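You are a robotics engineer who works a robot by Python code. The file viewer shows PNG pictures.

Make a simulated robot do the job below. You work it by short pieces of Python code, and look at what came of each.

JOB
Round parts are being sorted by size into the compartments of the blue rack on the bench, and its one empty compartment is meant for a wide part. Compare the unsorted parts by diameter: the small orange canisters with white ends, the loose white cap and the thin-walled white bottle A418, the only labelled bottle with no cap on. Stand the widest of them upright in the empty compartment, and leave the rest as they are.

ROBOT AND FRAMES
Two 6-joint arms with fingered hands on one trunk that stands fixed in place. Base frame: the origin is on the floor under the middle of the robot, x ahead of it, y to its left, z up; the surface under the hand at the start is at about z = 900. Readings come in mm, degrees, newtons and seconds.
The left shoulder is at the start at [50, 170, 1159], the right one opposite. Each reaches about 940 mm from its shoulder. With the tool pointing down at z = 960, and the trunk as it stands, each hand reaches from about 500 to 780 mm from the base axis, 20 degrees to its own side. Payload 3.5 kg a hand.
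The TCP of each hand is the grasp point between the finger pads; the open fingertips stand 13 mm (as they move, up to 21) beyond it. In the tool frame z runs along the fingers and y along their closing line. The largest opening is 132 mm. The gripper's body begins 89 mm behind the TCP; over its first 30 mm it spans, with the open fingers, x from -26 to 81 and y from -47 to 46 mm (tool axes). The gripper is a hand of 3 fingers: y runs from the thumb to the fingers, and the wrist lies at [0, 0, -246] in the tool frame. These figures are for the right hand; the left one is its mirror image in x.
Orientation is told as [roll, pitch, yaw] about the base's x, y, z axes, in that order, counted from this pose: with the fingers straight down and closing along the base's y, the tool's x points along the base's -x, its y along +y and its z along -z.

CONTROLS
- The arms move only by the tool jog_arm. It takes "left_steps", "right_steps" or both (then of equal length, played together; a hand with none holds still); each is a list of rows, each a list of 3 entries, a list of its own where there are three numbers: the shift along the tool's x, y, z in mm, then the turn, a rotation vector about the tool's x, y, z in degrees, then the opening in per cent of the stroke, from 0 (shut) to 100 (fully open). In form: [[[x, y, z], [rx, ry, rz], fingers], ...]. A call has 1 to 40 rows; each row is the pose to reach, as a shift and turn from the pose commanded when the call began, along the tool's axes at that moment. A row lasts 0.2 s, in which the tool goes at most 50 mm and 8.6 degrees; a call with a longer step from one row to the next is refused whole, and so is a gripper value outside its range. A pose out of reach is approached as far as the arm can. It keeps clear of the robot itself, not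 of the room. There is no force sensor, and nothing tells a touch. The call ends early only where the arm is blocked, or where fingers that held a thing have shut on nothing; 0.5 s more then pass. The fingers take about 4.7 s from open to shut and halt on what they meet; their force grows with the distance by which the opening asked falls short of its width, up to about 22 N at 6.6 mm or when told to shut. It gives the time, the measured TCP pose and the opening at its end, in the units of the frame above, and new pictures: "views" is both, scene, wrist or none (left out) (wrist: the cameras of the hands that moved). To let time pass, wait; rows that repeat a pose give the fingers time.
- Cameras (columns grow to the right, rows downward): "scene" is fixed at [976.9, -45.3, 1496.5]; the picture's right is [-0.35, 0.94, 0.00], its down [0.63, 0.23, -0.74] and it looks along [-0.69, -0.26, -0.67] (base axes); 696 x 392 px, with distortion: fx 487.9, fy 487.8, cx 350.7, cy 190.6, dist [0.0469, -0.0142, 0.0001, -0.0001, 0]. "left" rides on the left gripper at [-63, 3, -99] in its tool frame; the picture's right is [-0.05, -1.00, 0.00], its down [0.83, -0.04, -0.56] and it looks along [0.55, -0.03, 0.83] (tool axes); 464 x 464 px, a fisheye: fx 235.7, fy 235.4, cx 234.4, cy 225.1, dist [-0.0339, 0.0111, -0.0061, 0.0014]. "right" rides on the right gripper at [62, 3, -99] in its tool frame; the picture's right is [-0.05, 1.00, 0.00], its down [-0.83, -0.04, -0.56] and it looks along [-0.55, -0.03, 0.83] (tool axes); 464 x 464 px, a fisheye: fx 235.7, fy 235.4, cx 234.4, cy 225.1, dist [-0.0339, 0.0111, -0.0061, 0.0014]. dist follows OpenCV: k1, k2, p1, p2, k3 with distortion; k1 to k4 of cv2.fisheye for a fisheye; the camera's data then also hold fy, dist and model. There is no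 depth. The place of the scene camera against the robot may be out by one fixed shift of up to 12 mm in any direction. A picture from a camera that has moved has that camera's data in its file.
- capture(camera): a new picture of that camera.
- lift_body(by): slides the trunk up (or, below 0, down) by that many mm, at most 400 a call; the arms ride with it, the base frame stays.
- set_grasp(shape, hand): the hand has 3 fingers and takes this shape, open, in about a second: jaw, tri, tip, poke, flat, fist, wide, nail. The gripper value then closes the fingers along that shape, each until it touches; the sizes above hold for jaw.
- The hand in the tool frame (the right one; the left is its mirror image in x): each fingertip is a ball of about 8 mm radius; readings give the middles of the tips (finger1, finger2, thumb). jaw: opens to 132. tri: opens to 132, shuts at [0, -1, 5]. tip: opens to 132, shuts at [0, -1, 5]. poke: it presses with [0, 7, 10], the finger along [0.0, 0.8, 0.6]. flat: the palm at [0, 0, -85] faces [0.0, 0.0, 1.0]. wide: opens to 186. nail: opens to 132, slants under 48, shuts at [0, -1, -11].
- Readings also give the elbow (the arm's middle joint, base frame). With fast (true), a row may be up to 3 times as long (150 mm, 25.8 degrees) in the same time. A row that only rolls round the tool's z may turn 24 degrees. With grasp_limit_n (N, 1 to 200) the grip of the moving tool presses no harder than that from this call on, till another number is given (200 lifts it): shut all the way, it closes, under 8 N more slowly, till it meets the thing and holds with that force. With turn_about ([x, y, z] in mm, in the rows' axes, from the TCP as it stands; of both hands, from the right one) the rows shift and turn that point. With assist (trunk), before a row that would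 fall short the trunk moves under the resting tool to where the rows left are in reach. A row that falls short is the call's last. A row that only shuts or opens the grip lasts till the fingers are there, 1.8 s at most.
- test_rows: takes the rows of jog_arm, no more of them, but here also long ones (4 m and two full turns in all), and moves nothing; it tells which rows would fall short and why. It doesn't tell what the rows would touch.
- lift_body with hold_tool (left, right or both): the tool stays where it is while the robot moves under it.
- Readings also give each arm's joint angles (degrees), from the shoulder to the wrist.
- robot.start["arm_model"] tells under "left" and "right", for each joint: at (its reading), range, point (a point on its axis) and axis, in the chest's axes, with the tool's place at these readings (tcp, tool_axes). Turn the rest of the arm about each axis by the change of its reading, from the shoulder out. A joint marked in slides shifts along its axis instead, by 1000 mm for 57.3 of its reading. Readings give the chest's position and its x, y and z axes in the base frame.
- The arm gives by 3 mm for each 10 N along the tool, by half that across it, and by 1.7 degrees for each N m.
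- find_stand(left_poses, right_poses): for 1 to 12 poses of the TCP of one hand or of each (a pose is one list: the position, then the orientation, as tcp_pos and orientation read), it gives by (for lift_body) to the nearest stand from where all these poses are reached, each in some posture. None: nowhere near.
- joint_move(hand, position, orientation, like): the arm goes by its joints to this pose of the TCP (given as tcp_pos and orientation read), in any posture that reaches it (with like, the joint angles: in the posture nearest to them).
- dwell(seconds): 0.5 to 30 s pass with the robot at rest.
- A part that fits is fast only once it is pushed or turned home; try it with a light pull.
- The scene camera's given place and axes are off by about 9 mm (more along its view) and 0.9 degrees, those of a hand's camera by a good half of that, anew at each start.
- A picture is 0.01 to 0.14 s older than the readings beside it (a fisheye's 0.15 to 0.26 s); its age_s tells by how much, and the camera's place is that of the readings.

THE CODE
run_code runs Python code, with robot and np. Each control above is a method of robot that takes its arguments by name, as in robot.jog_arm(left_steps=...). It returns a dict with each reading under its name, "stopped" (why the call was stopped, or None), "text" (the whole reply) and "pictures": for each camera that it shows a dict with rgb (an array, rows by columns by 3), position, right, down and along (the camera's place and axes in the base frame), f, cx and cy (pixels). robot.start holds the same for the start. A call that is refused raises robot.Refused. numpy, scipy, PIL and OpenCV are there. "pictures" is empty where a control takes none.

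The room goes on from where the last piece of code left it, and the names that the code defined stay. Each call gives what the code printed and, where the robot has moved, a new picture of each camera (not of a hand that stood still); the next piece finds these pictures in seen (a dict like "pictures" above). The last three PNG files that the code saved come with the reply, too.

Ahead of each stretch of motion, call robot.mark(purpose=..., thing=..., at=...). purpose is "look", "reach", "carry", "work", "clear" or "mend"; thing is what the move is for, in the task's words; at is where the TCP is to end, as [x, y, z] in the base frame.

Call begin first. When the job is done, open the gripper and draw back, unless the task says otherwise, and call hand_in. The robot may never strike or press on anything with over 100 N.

Request:
begin()

```text
The code runs in /workdir/runs/start0.
clock: 0.0
left_tcp_pos: [552.8, -75.7, 1115.1]
left_orientation: [0.1, 0.0, 0.0]
left_grip_width: 132.2
left_shape: jaw
left_fingertips: [[-11.3, 73.5, 5.1], [12.5, 74.6, 4.9], [-0.6, -74.5, 4.3]]
left_joint angles: [-26.1, 110.0, 0.0, 10.1, 0.0, -110.0, 116.1]
left_elbow: [468.6, -36.0, 1327.9]
right_tcp_pos: [385.2, -445.8, 1079.4]
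right_orientation: [0.0, 0.0, 0.0]
right_grip_width: 131.8
right_shape: jaw
right_fingertips: [[11.8, 74.3, 5.0], [-12.5, 73.7, 4.8], [0.4, -75.3, 4.2]]
right_joint angles: [39.3, 111.3, 0.0, 2.6, 0.0, -111.3, -129.3]
right_elbow: [312.8, -385.4, 1292.1]
trunk travel left (down, up): [-644.0, 66.0]
chest position: [-0.8, 0.2, 1158.2]
chest axes: [[1.0, 0.0004, 0.0], [-0.0004, 1.0, 0.0006], [0.0, -0.0006, 1.0]]
at 0 s; pictures: scene, right, left
```

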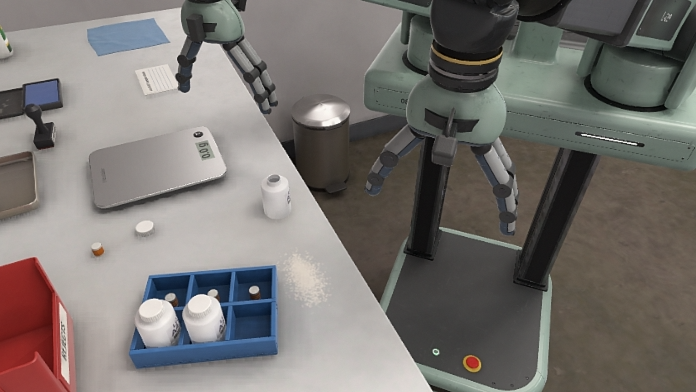

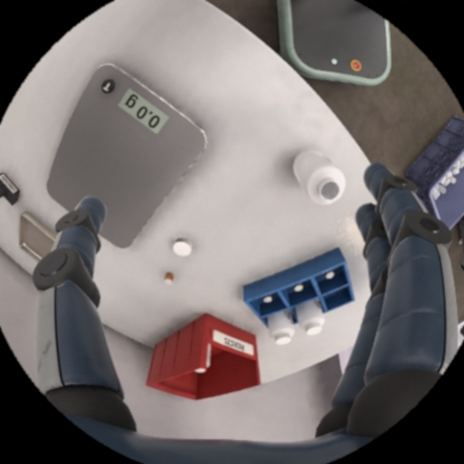

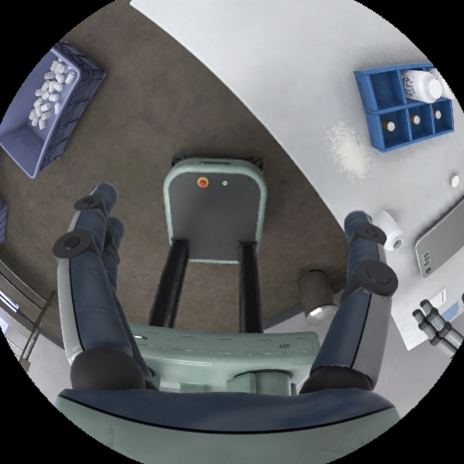

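```python
import cv2, json
from PIL import Image
S=robot.start
for k,v in S.items():
    if k not in('pictures','text'): print(k,v)
for n,p in S['pictures'].items():
    print(n,{k:v for k,v in p.items() if k!='rgb'})
    im=Image.fromarray(p['rgb']); im.resize((im.width*(2 if n=='scene' else 3),im.height*(2 if n=='scene' else 3)),Image.LANCZOS).save(f'{n}0.png')
```

```text
stopped None
clock 0.0
left_tcp_pos [552.8, -75.7, 1115.1]
left_orientation [0.1, 0.0, 0.0]
left_grip_width 132.2
left_shape jaw
left_fingertips [[-11.3, 73.5, 5.1], [12.5, 74.6, 4.9], [-0.6, -74.5, 4.3]]
left_joint angles [-26.1, 110.0, 0.0, 10.1, 0.0, -110.0, 116.1]
left_elbow [468.6, -36.0, 1327.9]
right_tcp_pos [385.2, -445.8, 1079.4]
right_orientation [0.0, 0.0, 0.0]
right_grip_width 131.8
right_shape jaw
right_fingertips [[11.8, 74.3, 5.0], [-12.5, 73.7, 4.8], [0.4, -75.3, 4.2]]
right_joint angles [39.3, 111.3, 0.0, 2.6, 0.0, -111.3, -129.3]
right_elbow [312.8, -385.4, 1292.1]
trunk travel left (down, up) [-644.0, 66.0]
chest position [-0.8, 0.2, 1158.2]
chest axes [[1.0, 0.0004, 0.0], [-0.0004, 1.0, 0.0006], [0.0, -0.0006, 1.0]]
arm_model {'left': {'at': [-26.09, 110.02, 0.01, 10.07, 0.0, -110.02, 116.11], 'range': [[-107.0, 107.0], [38.0, 138.0], [0.0, 0.0], [0.0, 16.0], [-164.0, 164.0], [-115.0, 115.0], [-172.0, 172.0]], 'point': [[50.0, 170.6, -129.4], [50.0, 170.7, 0.6], [303.2, 46.8, 103.4], [468.4, -34.1, 170.5], [468.4, -34.1, 170.5], [552.8, -75.4, 204.7], [552.8, -75.4, 139.7]], 'axis': [[0.0, 0.0006, 1.0], [-0.4398, -0.8981, 0.0005], [0.0, 0.0, 0.0], [0.8438, -0.413, 0.3426], [-0.8438, 0.413, -0.3426], [-0.4398, -0.8981, 0.0005], [0.0, 0.0006, 1.0]], 'slides': [False, False, False, True, False, False, False], 'tcp': [552.8, -75.5, -41.6], 'tool_axes': [[-1.0, -0.0004, 0.0], [-0.0004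, 1.0, -0.0006], [0.0, -0.0006, -1.0]]}, 'right': {'at': [39.29, 111.26, 0.0, 2.63, 0.0, -111.25, -129.31], 'range': [[-107.0, 107.0], [38.0, 138.0], [0.0, 0.0], [0.0, 16.0], [-164.0, 164.0], [-115.0, 115.0], [-172.0, 172.0]], 'point': [[50.0, -169.4, -129.2], [50.0, -169.3, 0.8], [266.4, -346.3, 109.7], [313.9, -385.1, 133.6], [313.9, -385.1, 133.6], [386.0, -444.1, 169.9], [386.0, -444.2, 104.9]], 'axis': [[0.0, -0.0006, -1.0], [-0.6333, -0.7739, 0.0005], [0.0, 0.0, 0.0], [0.7213, -0.59, 0.3629], [0.7213, -0.59, 0.3629], [-0.6333, -0.7739, 0.0005], [0.0, -0.0007, -1.0]], 'slides': [False, False, False, True, False, False, False], 'tcp': [386.0, -444.3, -76.5], 'tool_axes': [[-1.0, -0.0003, 0.0], [-0.0003, 1.0, -0.0007], [0.0, -0.0007, -1.0]]}}
scene {'position': array([ 976.9,  -45.3, 1496.5]), 'right': array([-0.35  ,  0.9367,  0.    ]), 'down': array([ 0.6283,  0.2348, -0.7417]), 'along': array([-0.6948, -0.2596, -0.6707]), 'f': 487.9, 'cx': 350.7, 'cy': 190.6, 'fy': 487.8, 'dist': array([ 0.0469, -0.0142,  0.0001, -0.0001,  0.    ]), 'model': 'radial', 'age_s': 0.089}
right {'position': array([ 324.5, -441.7, 1180. ]), 'right': array([0.0525, 0.9986, 0.0022]), 'down': array([ 0.8302, -0.0449,  0.5557]), 'along': array([ 0.555 , -0.0273, -0.8314]), 'f': 235.7, 'cx': 234.4, 'cy': 225.1, 'fy': 235.4, 'dist': array([-0.0339,  0.0111, -0.0061,  0.0014]), 'model': 'fisheye', 'age_s': 0.221}
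left {'position': array([ 615.5,  -73.4, 1214.5]), 'right': array([ 0.0525, -0.9986, -0.0011]), 'down': array([-0.8309, -0.0442,  0.5546]), 'along': array([-0.5539, -0.0282, -0.8321]), 'f': 235.7, 'cx': 234.4, 'cy': 225.1, 'fy': 235.4, 'dist': array([-0.0339,  0.0111, -0.0061,  0.0014]), 'model': 'fisheye', 'age_s': 0.191}
at 0 s; pictures: scene0.png, right0.png, left0.png
```

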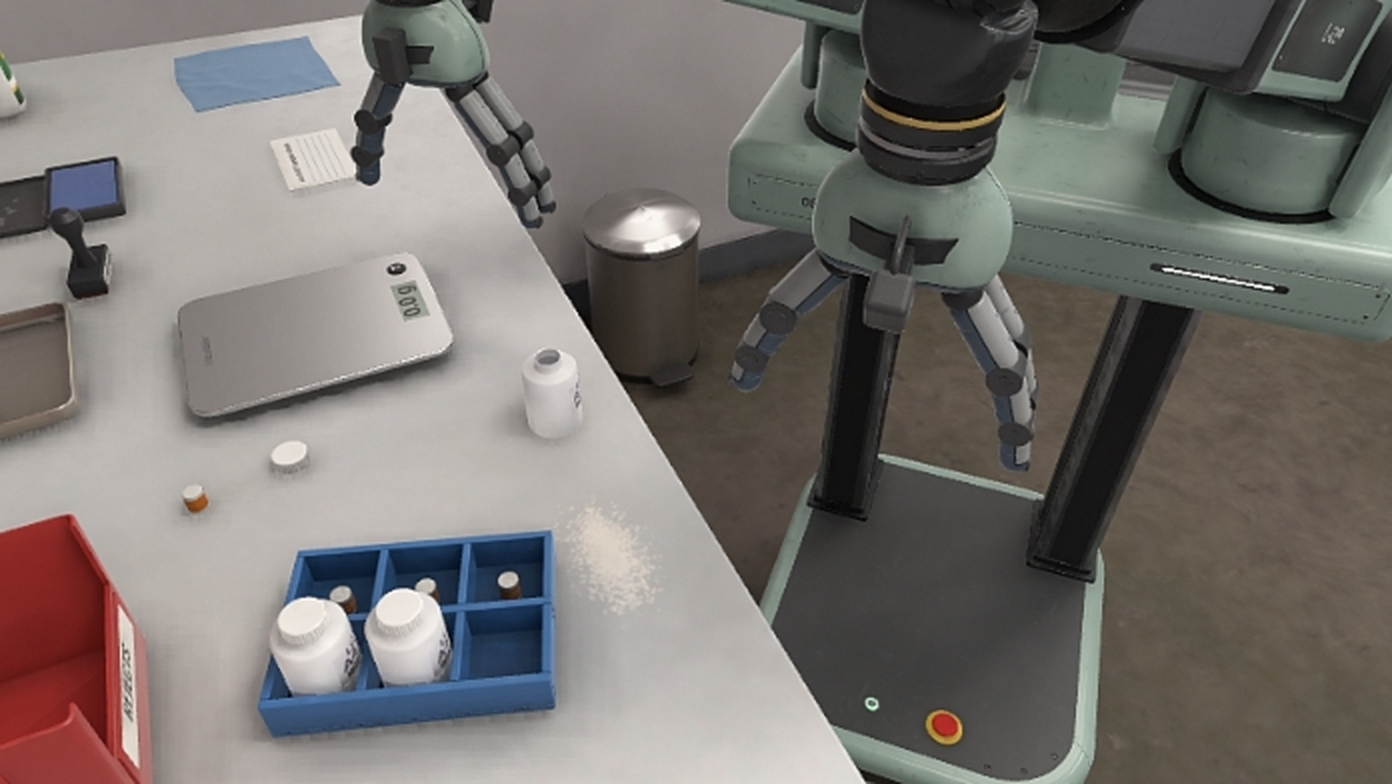

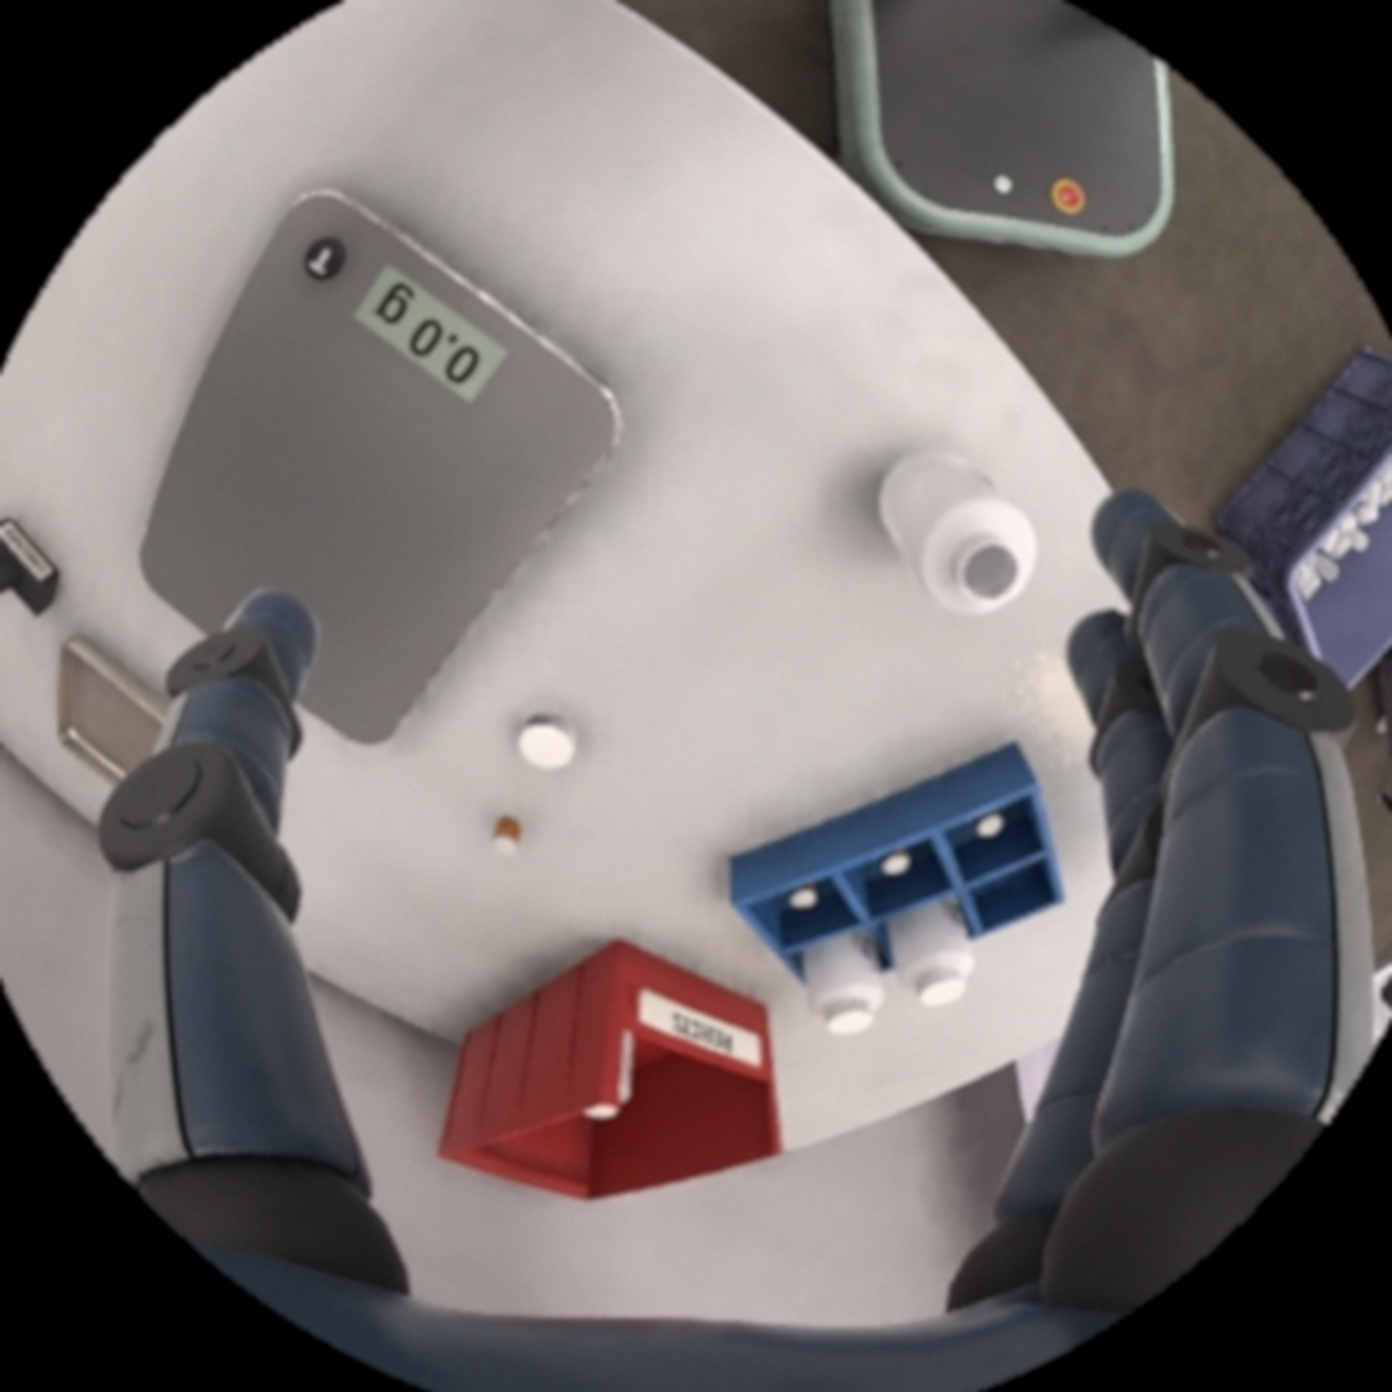

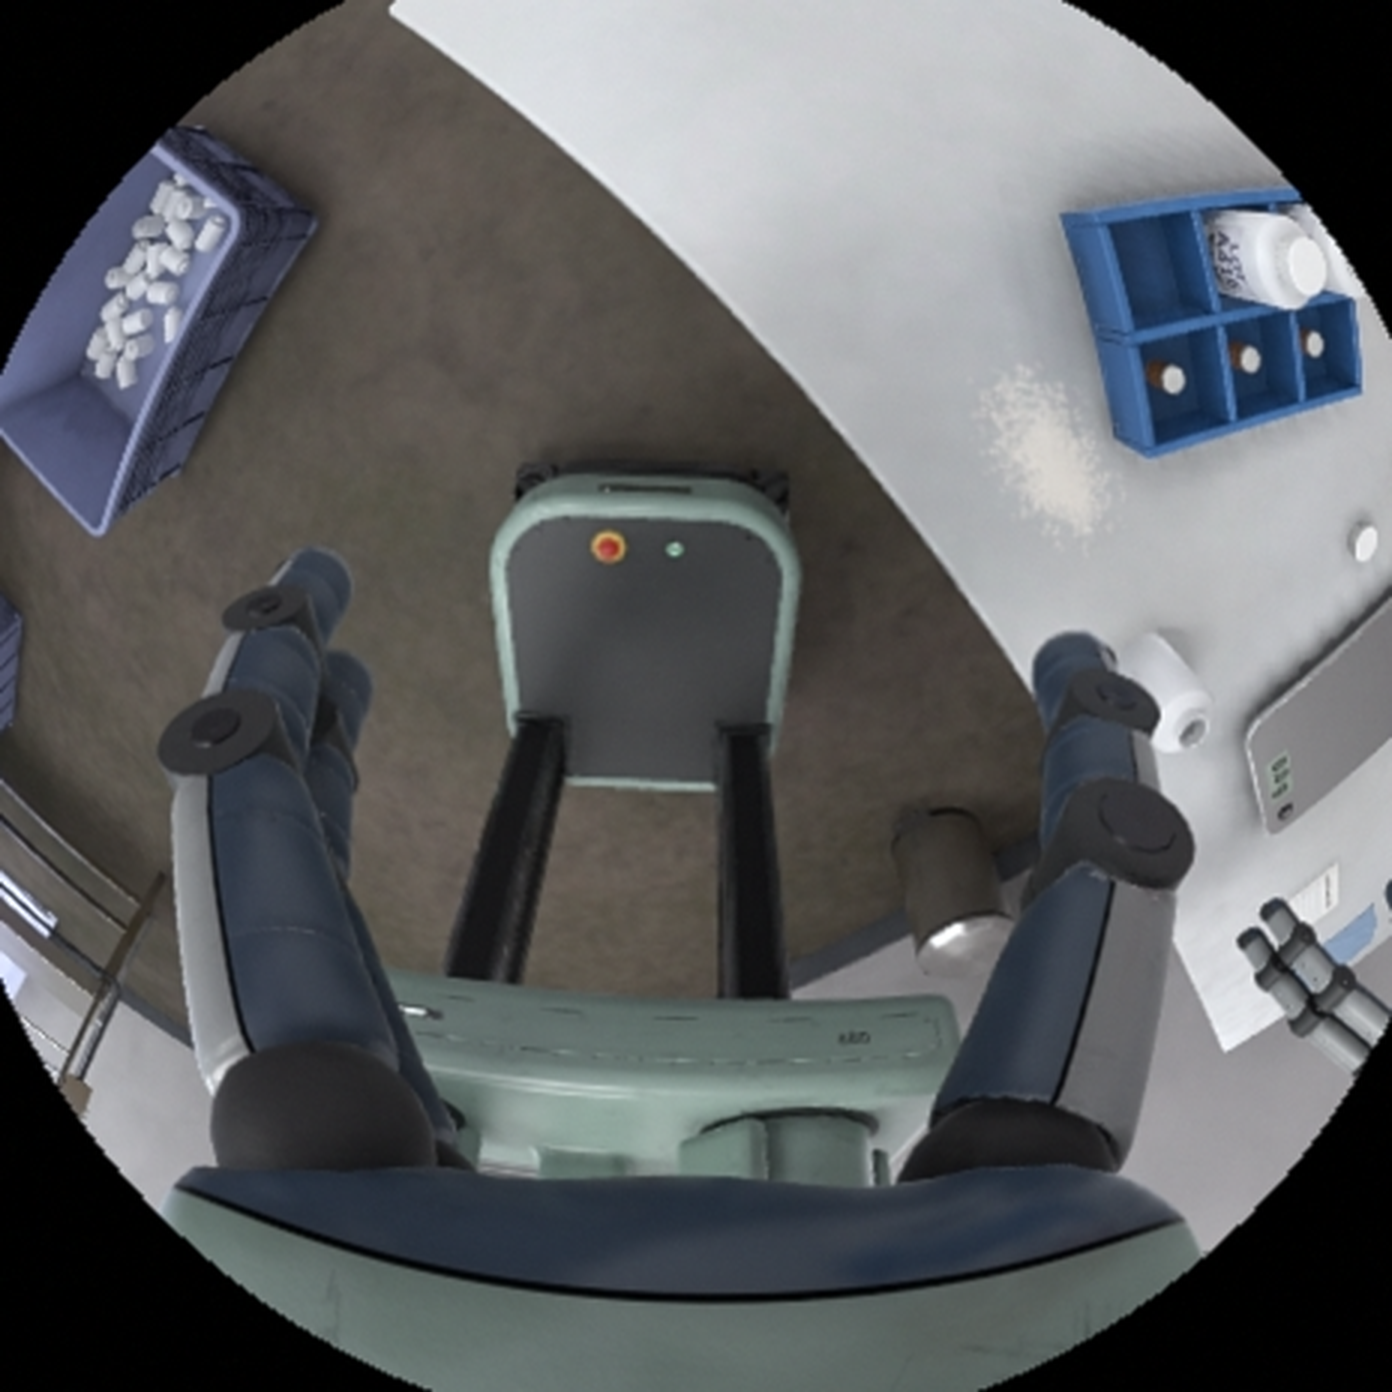

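```python
from PIL import ImageDraw
from scipy.spatial.transform import Rotation as Rot
def Kof(p): return np.array([[p['f'],0,p['cx']],[0,p['fy'],p['cy']],[0,0,1.]])
def Rof(p): return np.stack([p['right'],p['down'],p['along']],1)
def ray(p,uv):
    a=np.array(uv,float).reshape(1,1,2)
    if p['model']=='fisheye':
        x=(uv[0]-p['cx'])/p['f']; y=(uv[1]-p['cy'])/p['fy']; td=np.hypot(x,y); t=td; k=p['dist']
        for i in range(30): t=td/(1+k[0]*t**2+k[1]*t**4+k[2]*t**6+k[3]*t**8)
        d=np.array([x/td*np.sin(t),y/td*np.sin(t),np.cos(t)])
    else:
        n=cv2.undistortPoints(a,Kof(p),np.array(p['dist'],float)).ravel(); d=np.array([n[0],n[1],1.])
    d=Rof(p)@d; return np.array(p['position'],float),d/np.linalg.norm(d)
def proj(p,X):
    X=np.atleast_2d(np.array(X,float)); c=(X-p['position'])@Rof(p); k=p['dist']
    if p['model']=='fisheye':
        r=np.hypot(c[:,0],c[:,1]); t=np.arctan2(r,c[:,2]); td=t*(1+k[0]*t**2+k[1]*t**4+k[2]*t**6+k[3]*t**8)
        return np.stack([p['cx']+p['f']*td*c[:,0]/r,p['cy']+p['fy']*td*c[:,1]/r],1)
    return cv2.projectPoints(c,np.zeros(3),np.zeros(3),Kof(p),np.array(k,float))[0].reshape(-1,2)
def onz(p,uv,z):
    o,d=ray(p,uv); return o+d*(z-o[2])/d[2]
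def tri(obs):
    A=np.zeros((3,3));b=np.zeros(3);rs=[ray(p,uv) for p,uv in obs]
    for o,d in rs:
        M=np.eye(3)-np.outer(d,d);A+=M;b+=M@o
    X=np.linalg.solve(A,b)
    return X,[round(float(np.linalg.norm(np.cross(X-o,d))),1) for o,d in rs]
def crop(p,box,s,name,pts=None,lines=None,grid=10,gain=None):
    x0,y0,x1,y1=box
    a=p['rgb']
    if gain is not None: a=np.clip((a.astype(float)-gain[0])/(gain[1]-gain[0])*255,0,255).astype(np.uint8)
    im=Image.fromarray(a).crop(box).resize(((x1-x0)*s,(y1-y0)*s),Image.BICUBIC); d=ImageDraw.Draw(im)
    f=lambda u,v:((u-x0+.5)*s,(v-y0+.5)*s)
    if grid:
        for u in range((x0//grid+1)*grid,x1,grid):
            d.text((f(u,0)[0]-8,0),str(u),fill=(255,255,0))
            for v in range((y0//grid+1)*grid,y1,grid):
                x,y=f(u,v); d.ellipse([x-1,y-1,x+1,y+1],fill=(255,255,0))
        for v in range((y0//grid+1)*grid,y1,grid): d.text((0,f(0,v)[1]-5),str(v),fill=(255,255,0))
    if pts is not None:
        for u,v in pts:
            x,y=f(u,v); d.ellipse([x-2,y-2,x+2,y+2],fill=(255,0,0))
    if lines is not None:
        for L in lines: d.line([f(u,v) for u,v in L],fill=(255,0,0),width=1)
    im.save(name)
P0=S['pictures']
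crop(P0['scene'],(120,250,290,380),7,'a.png')
crop(P0['right'],(235,240,365,355),8,'b.png')
crop(P0['left'],(345,55,464,160),9,'c.png')
```

```text
at 0 s; pictures: a.png, b.png, c.png
```

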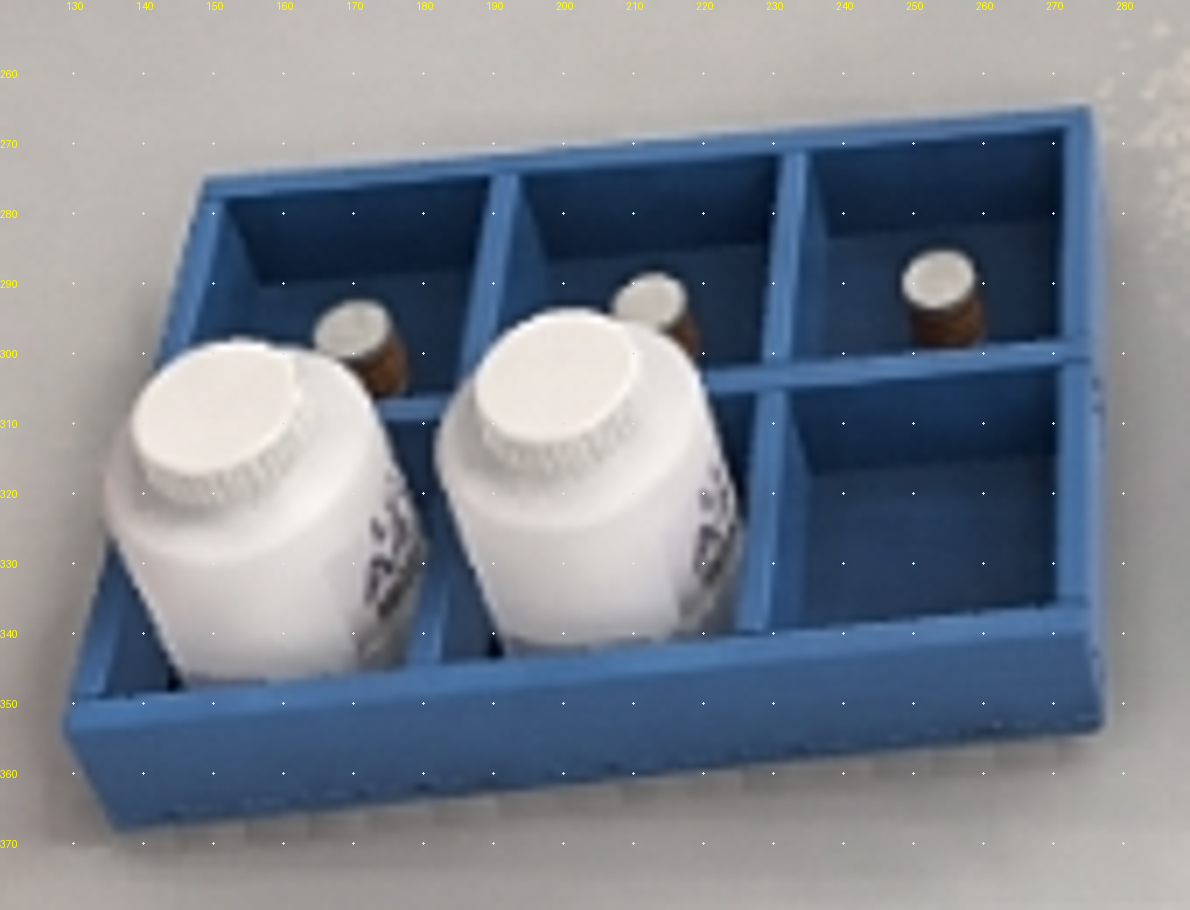

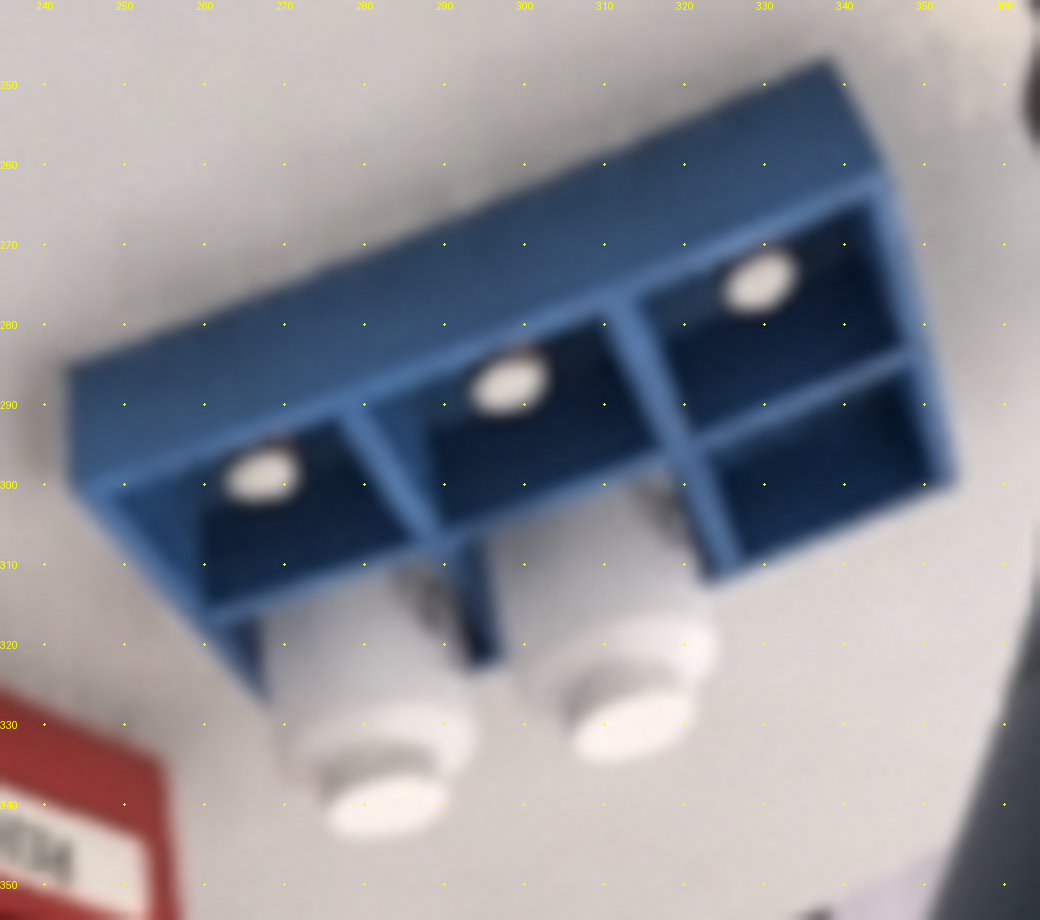

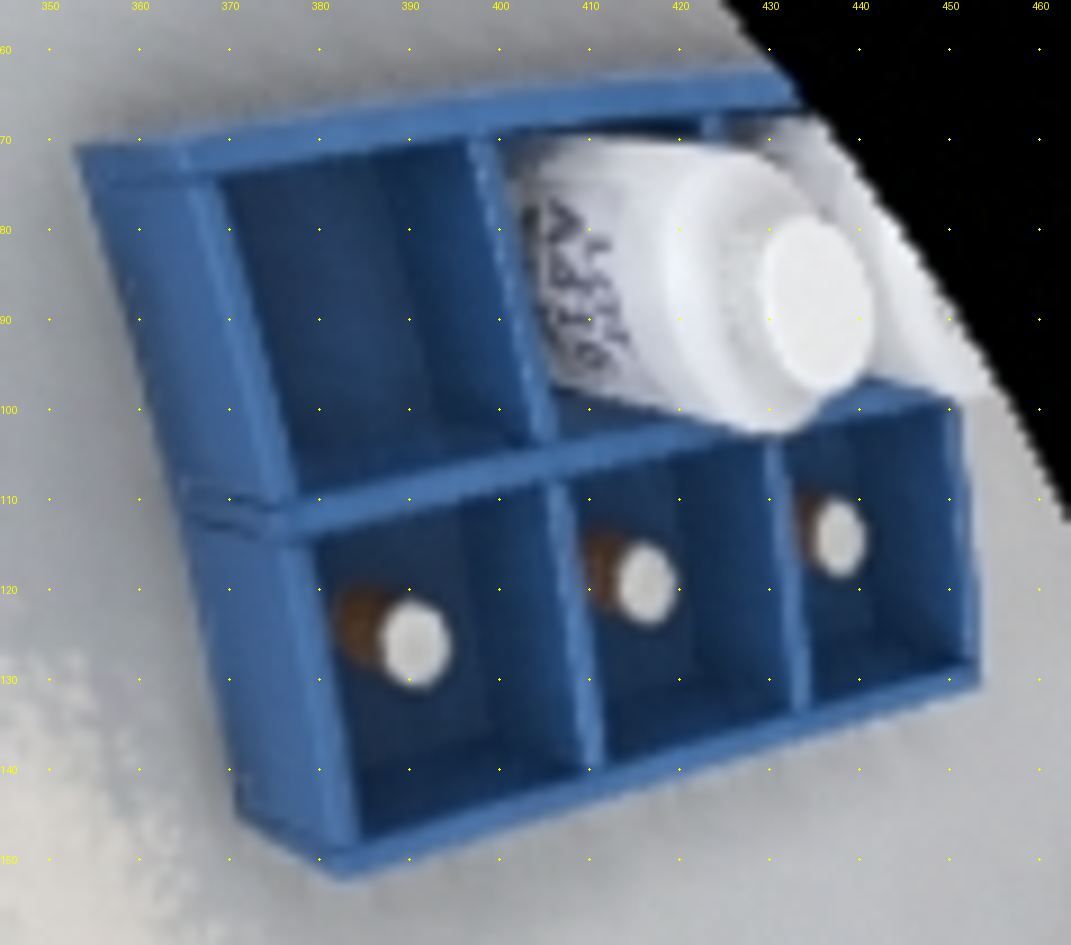

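```python
crop(P0['scene'],(245,160,310,230),13,'a.png',gain=(100,255))
crop(P0['right'],(280,135,360,215),12,'b.png',gain=(100,255))
crop(P0['left'],(355,165,464,285),8,'c.png',gain=(60,255))
```

```text
at 0 s; pictures: a.png, b.png, c.png
```

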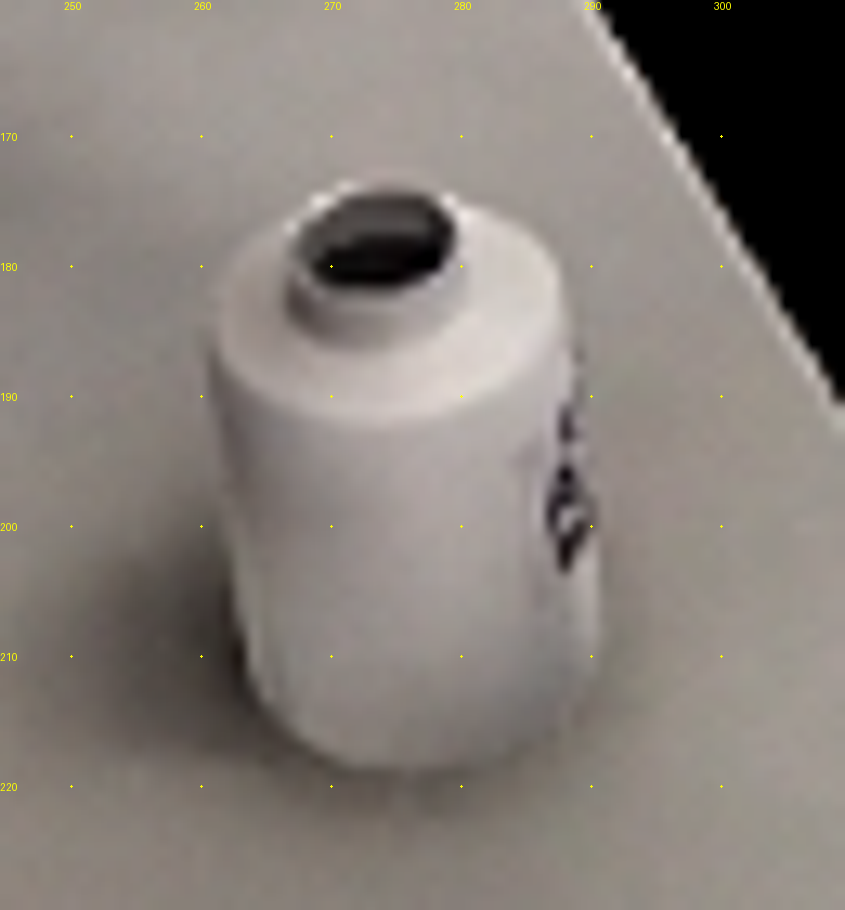

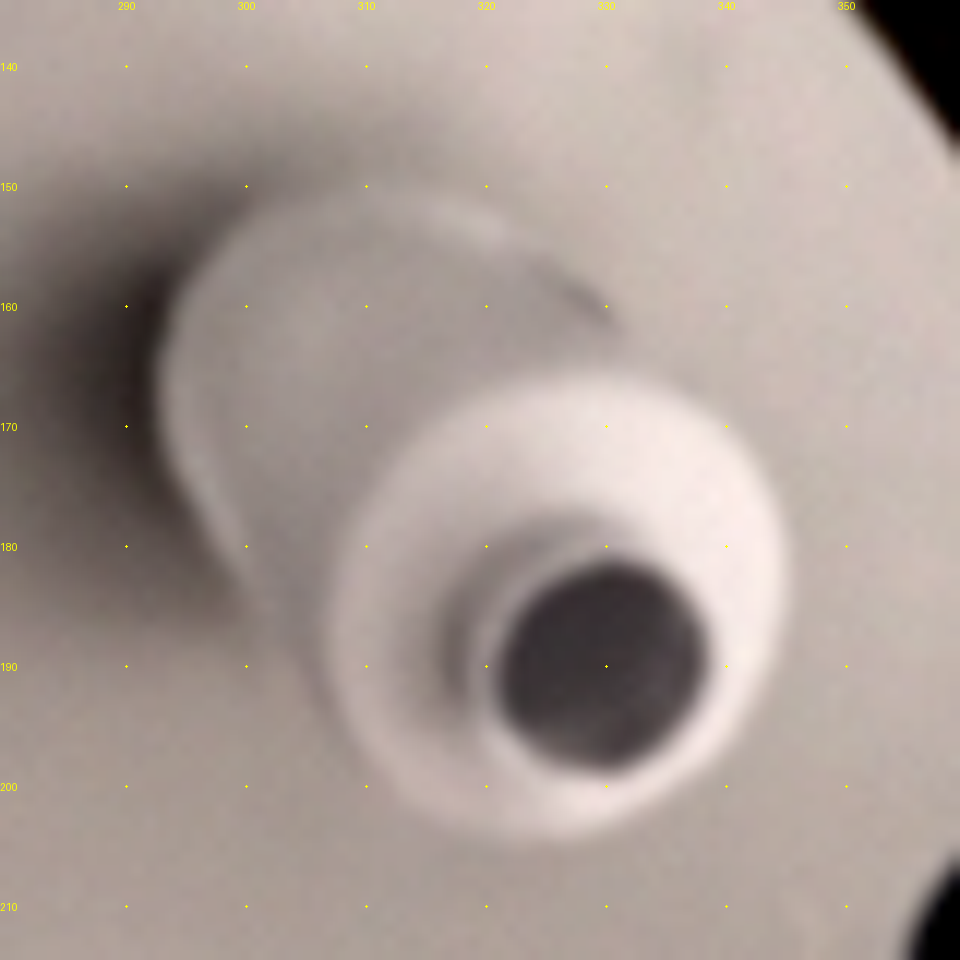

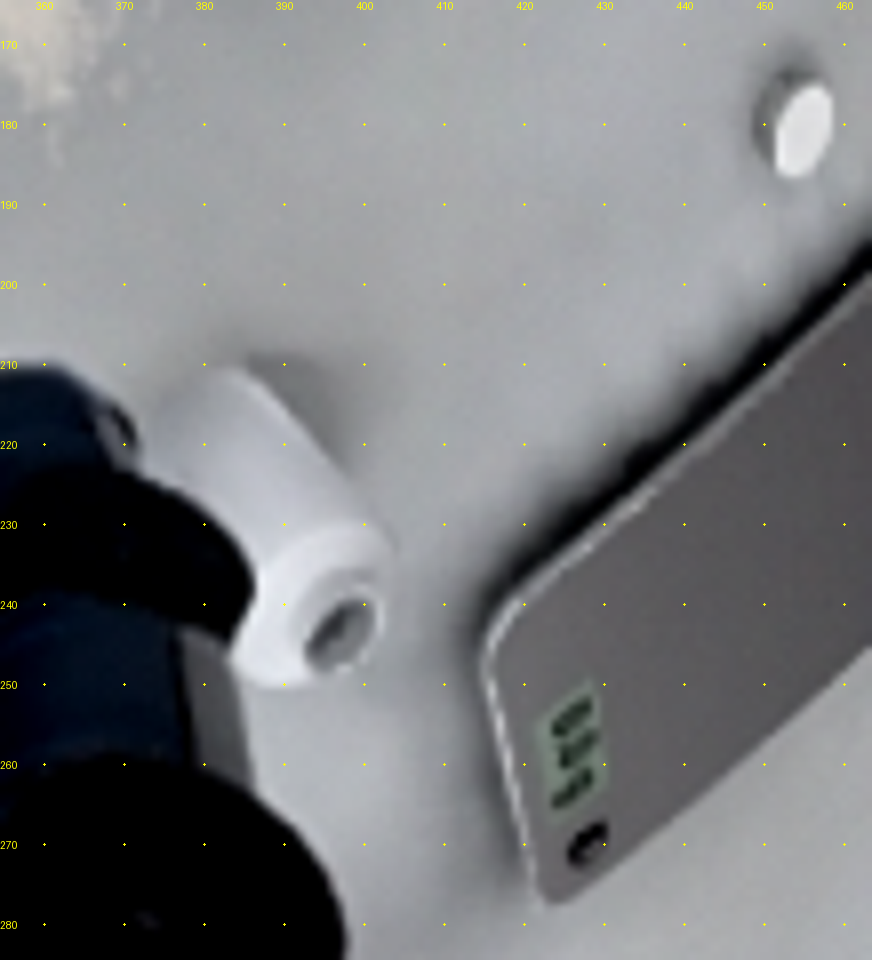

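```python
crop(P0['scene'],(75,115,235,270),6,'a.png')
crop(P0['right'],(145,220,215,300),10,'b.png')
crop(P0['right'],(135,300,275,410),7,'c.png')
```

```text
at 0 s; pictures: a.png, b.png, c.png
```

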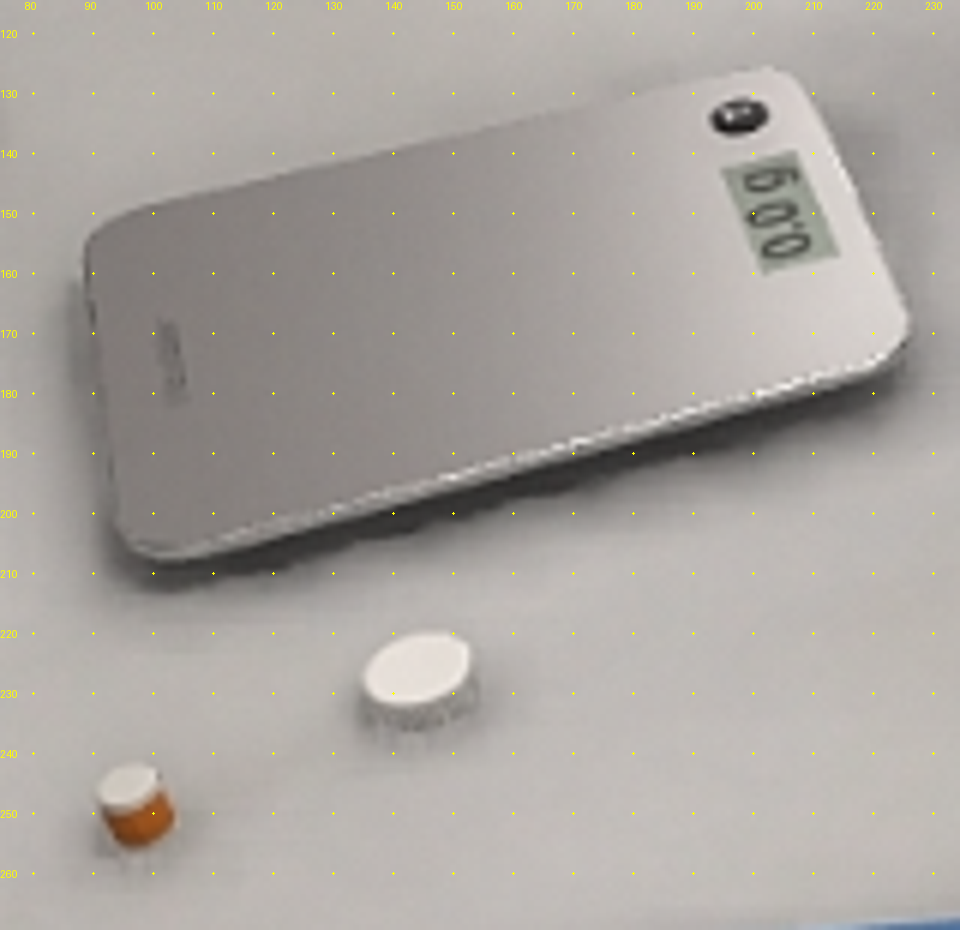

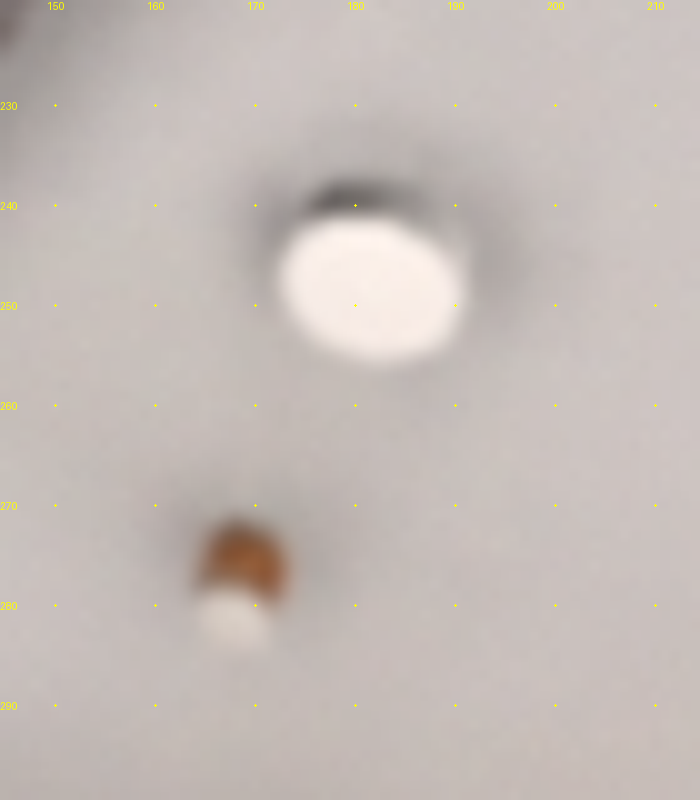

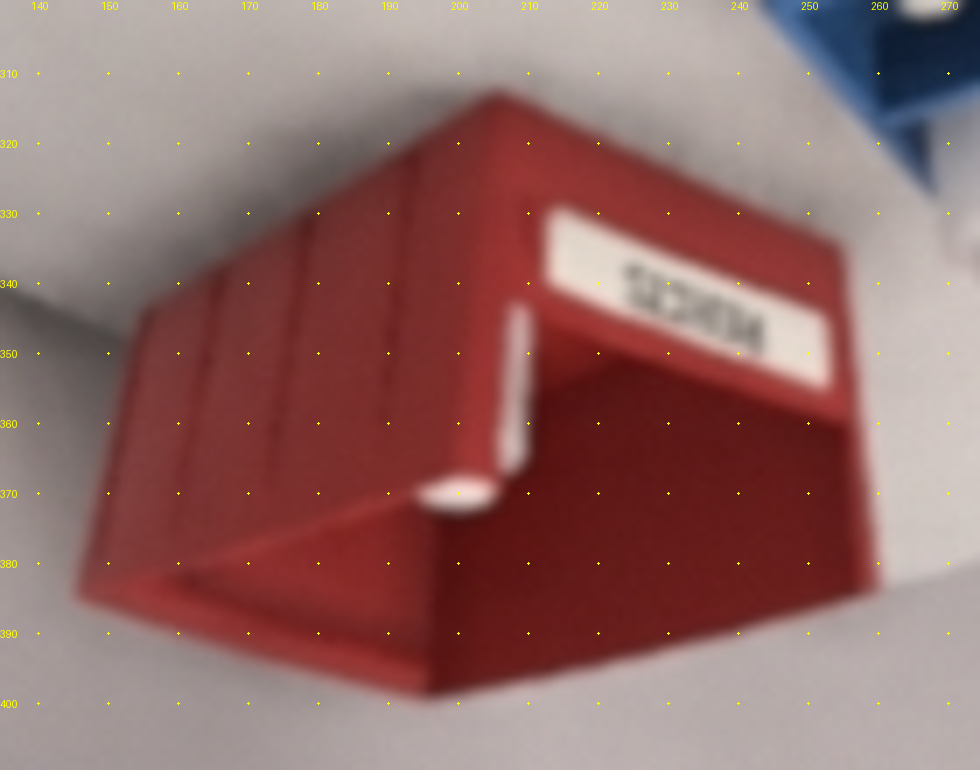

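```python
from scipy.optimize import least_squares
obs={
'mouth':{'scene':(273.6,178.0),'right':(329.7,189.9),'left':(397.0,243.8)},
'cap':{'scene':(144.0,225.7),'right':(181.6,248.4),'left':(455.0,180.7)},
'can0':{'scene':(96.0,245.0),'right':(168.0,281.6)},
'can1':{'scene':(253.6,289.3),'right':(329.4,274.7),'left':(390.6,126.0)},
'can2':{'scene':(212.3,292.7),'right':(298.1,287.4),'left':(416.4,119.2)},
'can3':{'scene':(169.9,296.5),'right':(267.3,298.9),'left':(437.8,114.2)},
'b1':{'scene':(198.9,303.1),'right':(313.6,330.1),'left':(435.3,88.3)},
'b2':{'scene':(150.2,307.5),'right':(282.9,340.1)},
'cA':{'scene':(275.0,264.6),'right':(345.3,261.0),'left':(382.3,152.6)},
'cB':{'scene':(148.8,274.8),'right':(243.0,300.3),'left':(453.6,130.8)},
'cC':{'scene':(274.8,338.5),'right':(354.5,300.3),'left':(364.3,70.4)},
'cD':{'scene':(128.4,352.0)},
'x1':{'scene':(230.0,303.2),'right':(319.7,296.0),'left':(405.6,105.8)},
'm1':{'scene':(232.9,269.7),'right':(311.4,276.6),'left':(410.9,141.6)},
'm2':{'scene':(272.9,299.8),'right':(349.3,283.6),'left':(376.6,112.6)},
'cAb':{'right':(338.0,246.3),'left':(370.6,144.8)},
'cCb':{'scene':(277.0,353.6),'left':(352.7,70.8)},
'btn':{'scene':(197.6,133.6),'right':(107.8,86.0),'left':(427.8,270.0)},
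'estop':{'scene':(472.0,362.6),'right':(356.0,65.0),'left':(202.5,182.3)},
'led':{'scene':(435.6,351.6),'right':(334.0,61.0),'left':(224.7,182.8)},
}
del obs['cD']
X0={}
for k,o in obs.items():
    X,e=tri([(P0[c],uv) for c,uv in o.items()]); X0[k]=X; print(k,X.round(1),e)
def adj(p,v):
    q=dict(p); R=Rof(p); U,_,Vt=np.linalg.svd(R); R=U@Vt
    q['position']=np.array(p['position'])+R@v[:3]; R2=R@Rot.from_rotvec(np.radians(v[3:])).as_matrix()
    q['right'],q['down'],q['along']=R2.T; return q
cams=['scene','right','left']; keys=list(obs)
sig={'scene':np.array([6,6,8,.55,.55,.55]),'right':np.array([3,3,3.5,.3,.3,.3]),'left':np.array([3,3,3.5,.3,.3,.3])}
def res(x):
    r=[];C={c:adj(P0[c],x[6*i:6*i+6]) for i,c in enumerate(cams)}
    for i,c in enumerate(cams): r+=list(x[6*i:6*i+6]/sig[c])
    for j,k in enumerate(keys):
        for c,uv in obs[k].items(): r+=list((proj(C[c],x[18+3*j:21+3*j])[0]-uv)/0.4)
    return np.array(r)
sol=least_squares(res,np.r_[np.zeros(18),np.concatenate([X0[k] for k in keys])])
print(sol.cost,sol.x[:18].reshape(3,6).round(2))
cov=np.linalg.inv(sol.jac.T@sol.jac); sd=np.sqrt(np.diag(cov))
XA={k:sol.x[18+3*j:21+3*j] for j,k in enumerate(keys)}
for j,k in enumerate(keys): print(k,XA[k].round(1),sd[18+3*j:21+3*j].round(1))
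CAL={c:sol.x[6*i:6*i+6] for i,c in enumerate(cams)}
C0={c:adj(P0[c],CAL[c]) for c in cams}
```

```text
mouth [ 432.3 -360.9  967.7] [23.6, 15.1, 9.4]
cap [ 553.9 -549.8  898.3] [20.9, 12.8, 13.5]
can0 [ 630.8 -587.7  908.2] [13.5, 13.5]
can1 [ 611.7 -307.9  917.7] [22.5, 14.1, 11.0]
can2 [ 638.2 -360.2  916.7] [22.0, 13.9, 11.8]
can3 [ 664.8 -413.   915.8] [21.4, 13.5, 13.1]
b1 [ 690.7 -334.3  975.6] [21.2, 14.0, 12.6]
b2 [ 728.5 -385.   980.2] [15.2, 15.2]
cA [ 569.4 -293.6  931.3] [22.7, 13.8, 10.7]
cB [ 650.5 -456.3  927.1] [20.9, 12.9, 13.7]
cC [ 678.3 -240.2  930.9] [20.9, 13.5, 10.7]
x1 [ 651.2 -320.8  930. ] [22.3, 14.0, 12.1]
m1 [ 599.4 -346.3  929.9] [22.9, 14.4, 11.3]
m2 [ 625.2 -269.2  930.8] [22.1, 13.6, 11.3]
cAb [ 563.2 -282.2  900.1] [0.5, 0.5]
cCb [ 675.1 -264.3  851.9] [7.2, 7.2]
btn [ 296.  -616.7  896.3] [21.7, 15.6, 10.0]
estop [203.7  43.  253.9] [25.6, 18.3, 7.4]
led [203.  -55.9 247.4] [26.8, 18.8, 8.0]
18.117019236557 [[15.9  -0.7  16.48  0.47  0.95  0.25]
 [-4.05 -0.86  5.61  0.04 -0.13 -0.15]
 [-0.95  1.46 -7.41 -0.04 -0.2   0.22]]
mouth [ 425.5 -354.4  969.6] [2.4 2.4 3.1]
cap [ 542.6 -536.3  907.7] [2.7 3.4 3.7]
can0 [ 607.2 -571.7  915.8] [2.8 3.6 3.7]
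can1 [ 603.7 -302.6  920. ] [2.6 2.4 3.4]
can2 [ 628.6 -354.1  920.1] [2.6 2.6 3.5]
can3 [ 653.5 -405.7  920.2] [2.8 2.8 3.5]
b1 [ 681.1 -328.6  977.9] [2.7 2.5 3.2]
b2 [ 706.4 -380.2  978.1] [2.9 2.7 3.2]
cA [ 562.2 -288.4  932.8] [2.5 2.4 3.3]
cB [ 638.5 -447.8  932.2] [2.7 2.9 3.4]
cC [ 671.  -235.2  933.1] [2.7 2.4 3.4]
x1 [ 642.5 -315.4  932.5] [2.7 2.5 3.4]
m1 [ 590.7 -340.7  932.5] [2.5 2.5 3.3]
m2 [ 618.  -264.2  932.3] [2.6 2.4 3.4]
cAb [ 563.1 -288.1  896.1] [2.5 2.4 3.6]
cCb [ 671.3 -235.2  898.3] [2.8 2.5 3.8]
btn [ 299.5 -590.   917.1] [3.2 4.  4.3]
estop [191.7  54.5 242. ] [ 5.4  5.  10.9]
led [191.3 -46.  238.2] [ 5.4  4.5 11.1]
at 0 s; pictures: none, as the robot has not moved
```

```python
R0=np.array([[-1,0,0],[0,1,0],[0,0,-1.]])
def Rtool(o): return Rot.from_euler('xyz',o,degrees=True).as_matrix()@R0
def tips(S,h): return np.array(S[h+'_tcp_pos'])+np.array(S[h+'_fingertips'])@Rtool(S[h+'_orientation']).T
def sph(p,X,r):
    d=X-p['position'];D=np.linalg.norm(d);d=d/D;a=np.cross(d,[0.1,0.3,1]);a/=np.linalg.norm(a);b=np.cross(d,a)
    t=np.linspace(0,2*np.pi,40);rr=r/np.sqrt(1-(r/D)**2)
    return proj(p,X+rr*(np.outer(np.cos(t),a)+np.outer(np.sin(t),b)))
TR=tips(S,'right');TL=tips(S,'left')
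crop(P0['scene'],(160,40,300,130),8,'a.png',lines=[sph(C0['scene'],X,8) for X in TR])
crop(P0['scene'],(350,150,540,250),7,'b.png',lines=[sph(C0['scene'],X,8) for X in TL])
crop(P0['right'],(50,140,420,270),4,'c.png',lines=[sph(C0['right'],X,8) for X in TR],pts=np.concatenate([sph(P0['right'],X,8)[::3] for X in TR]))
```

```text
at 0 s; pictures: a.png, b.png, c.png
```

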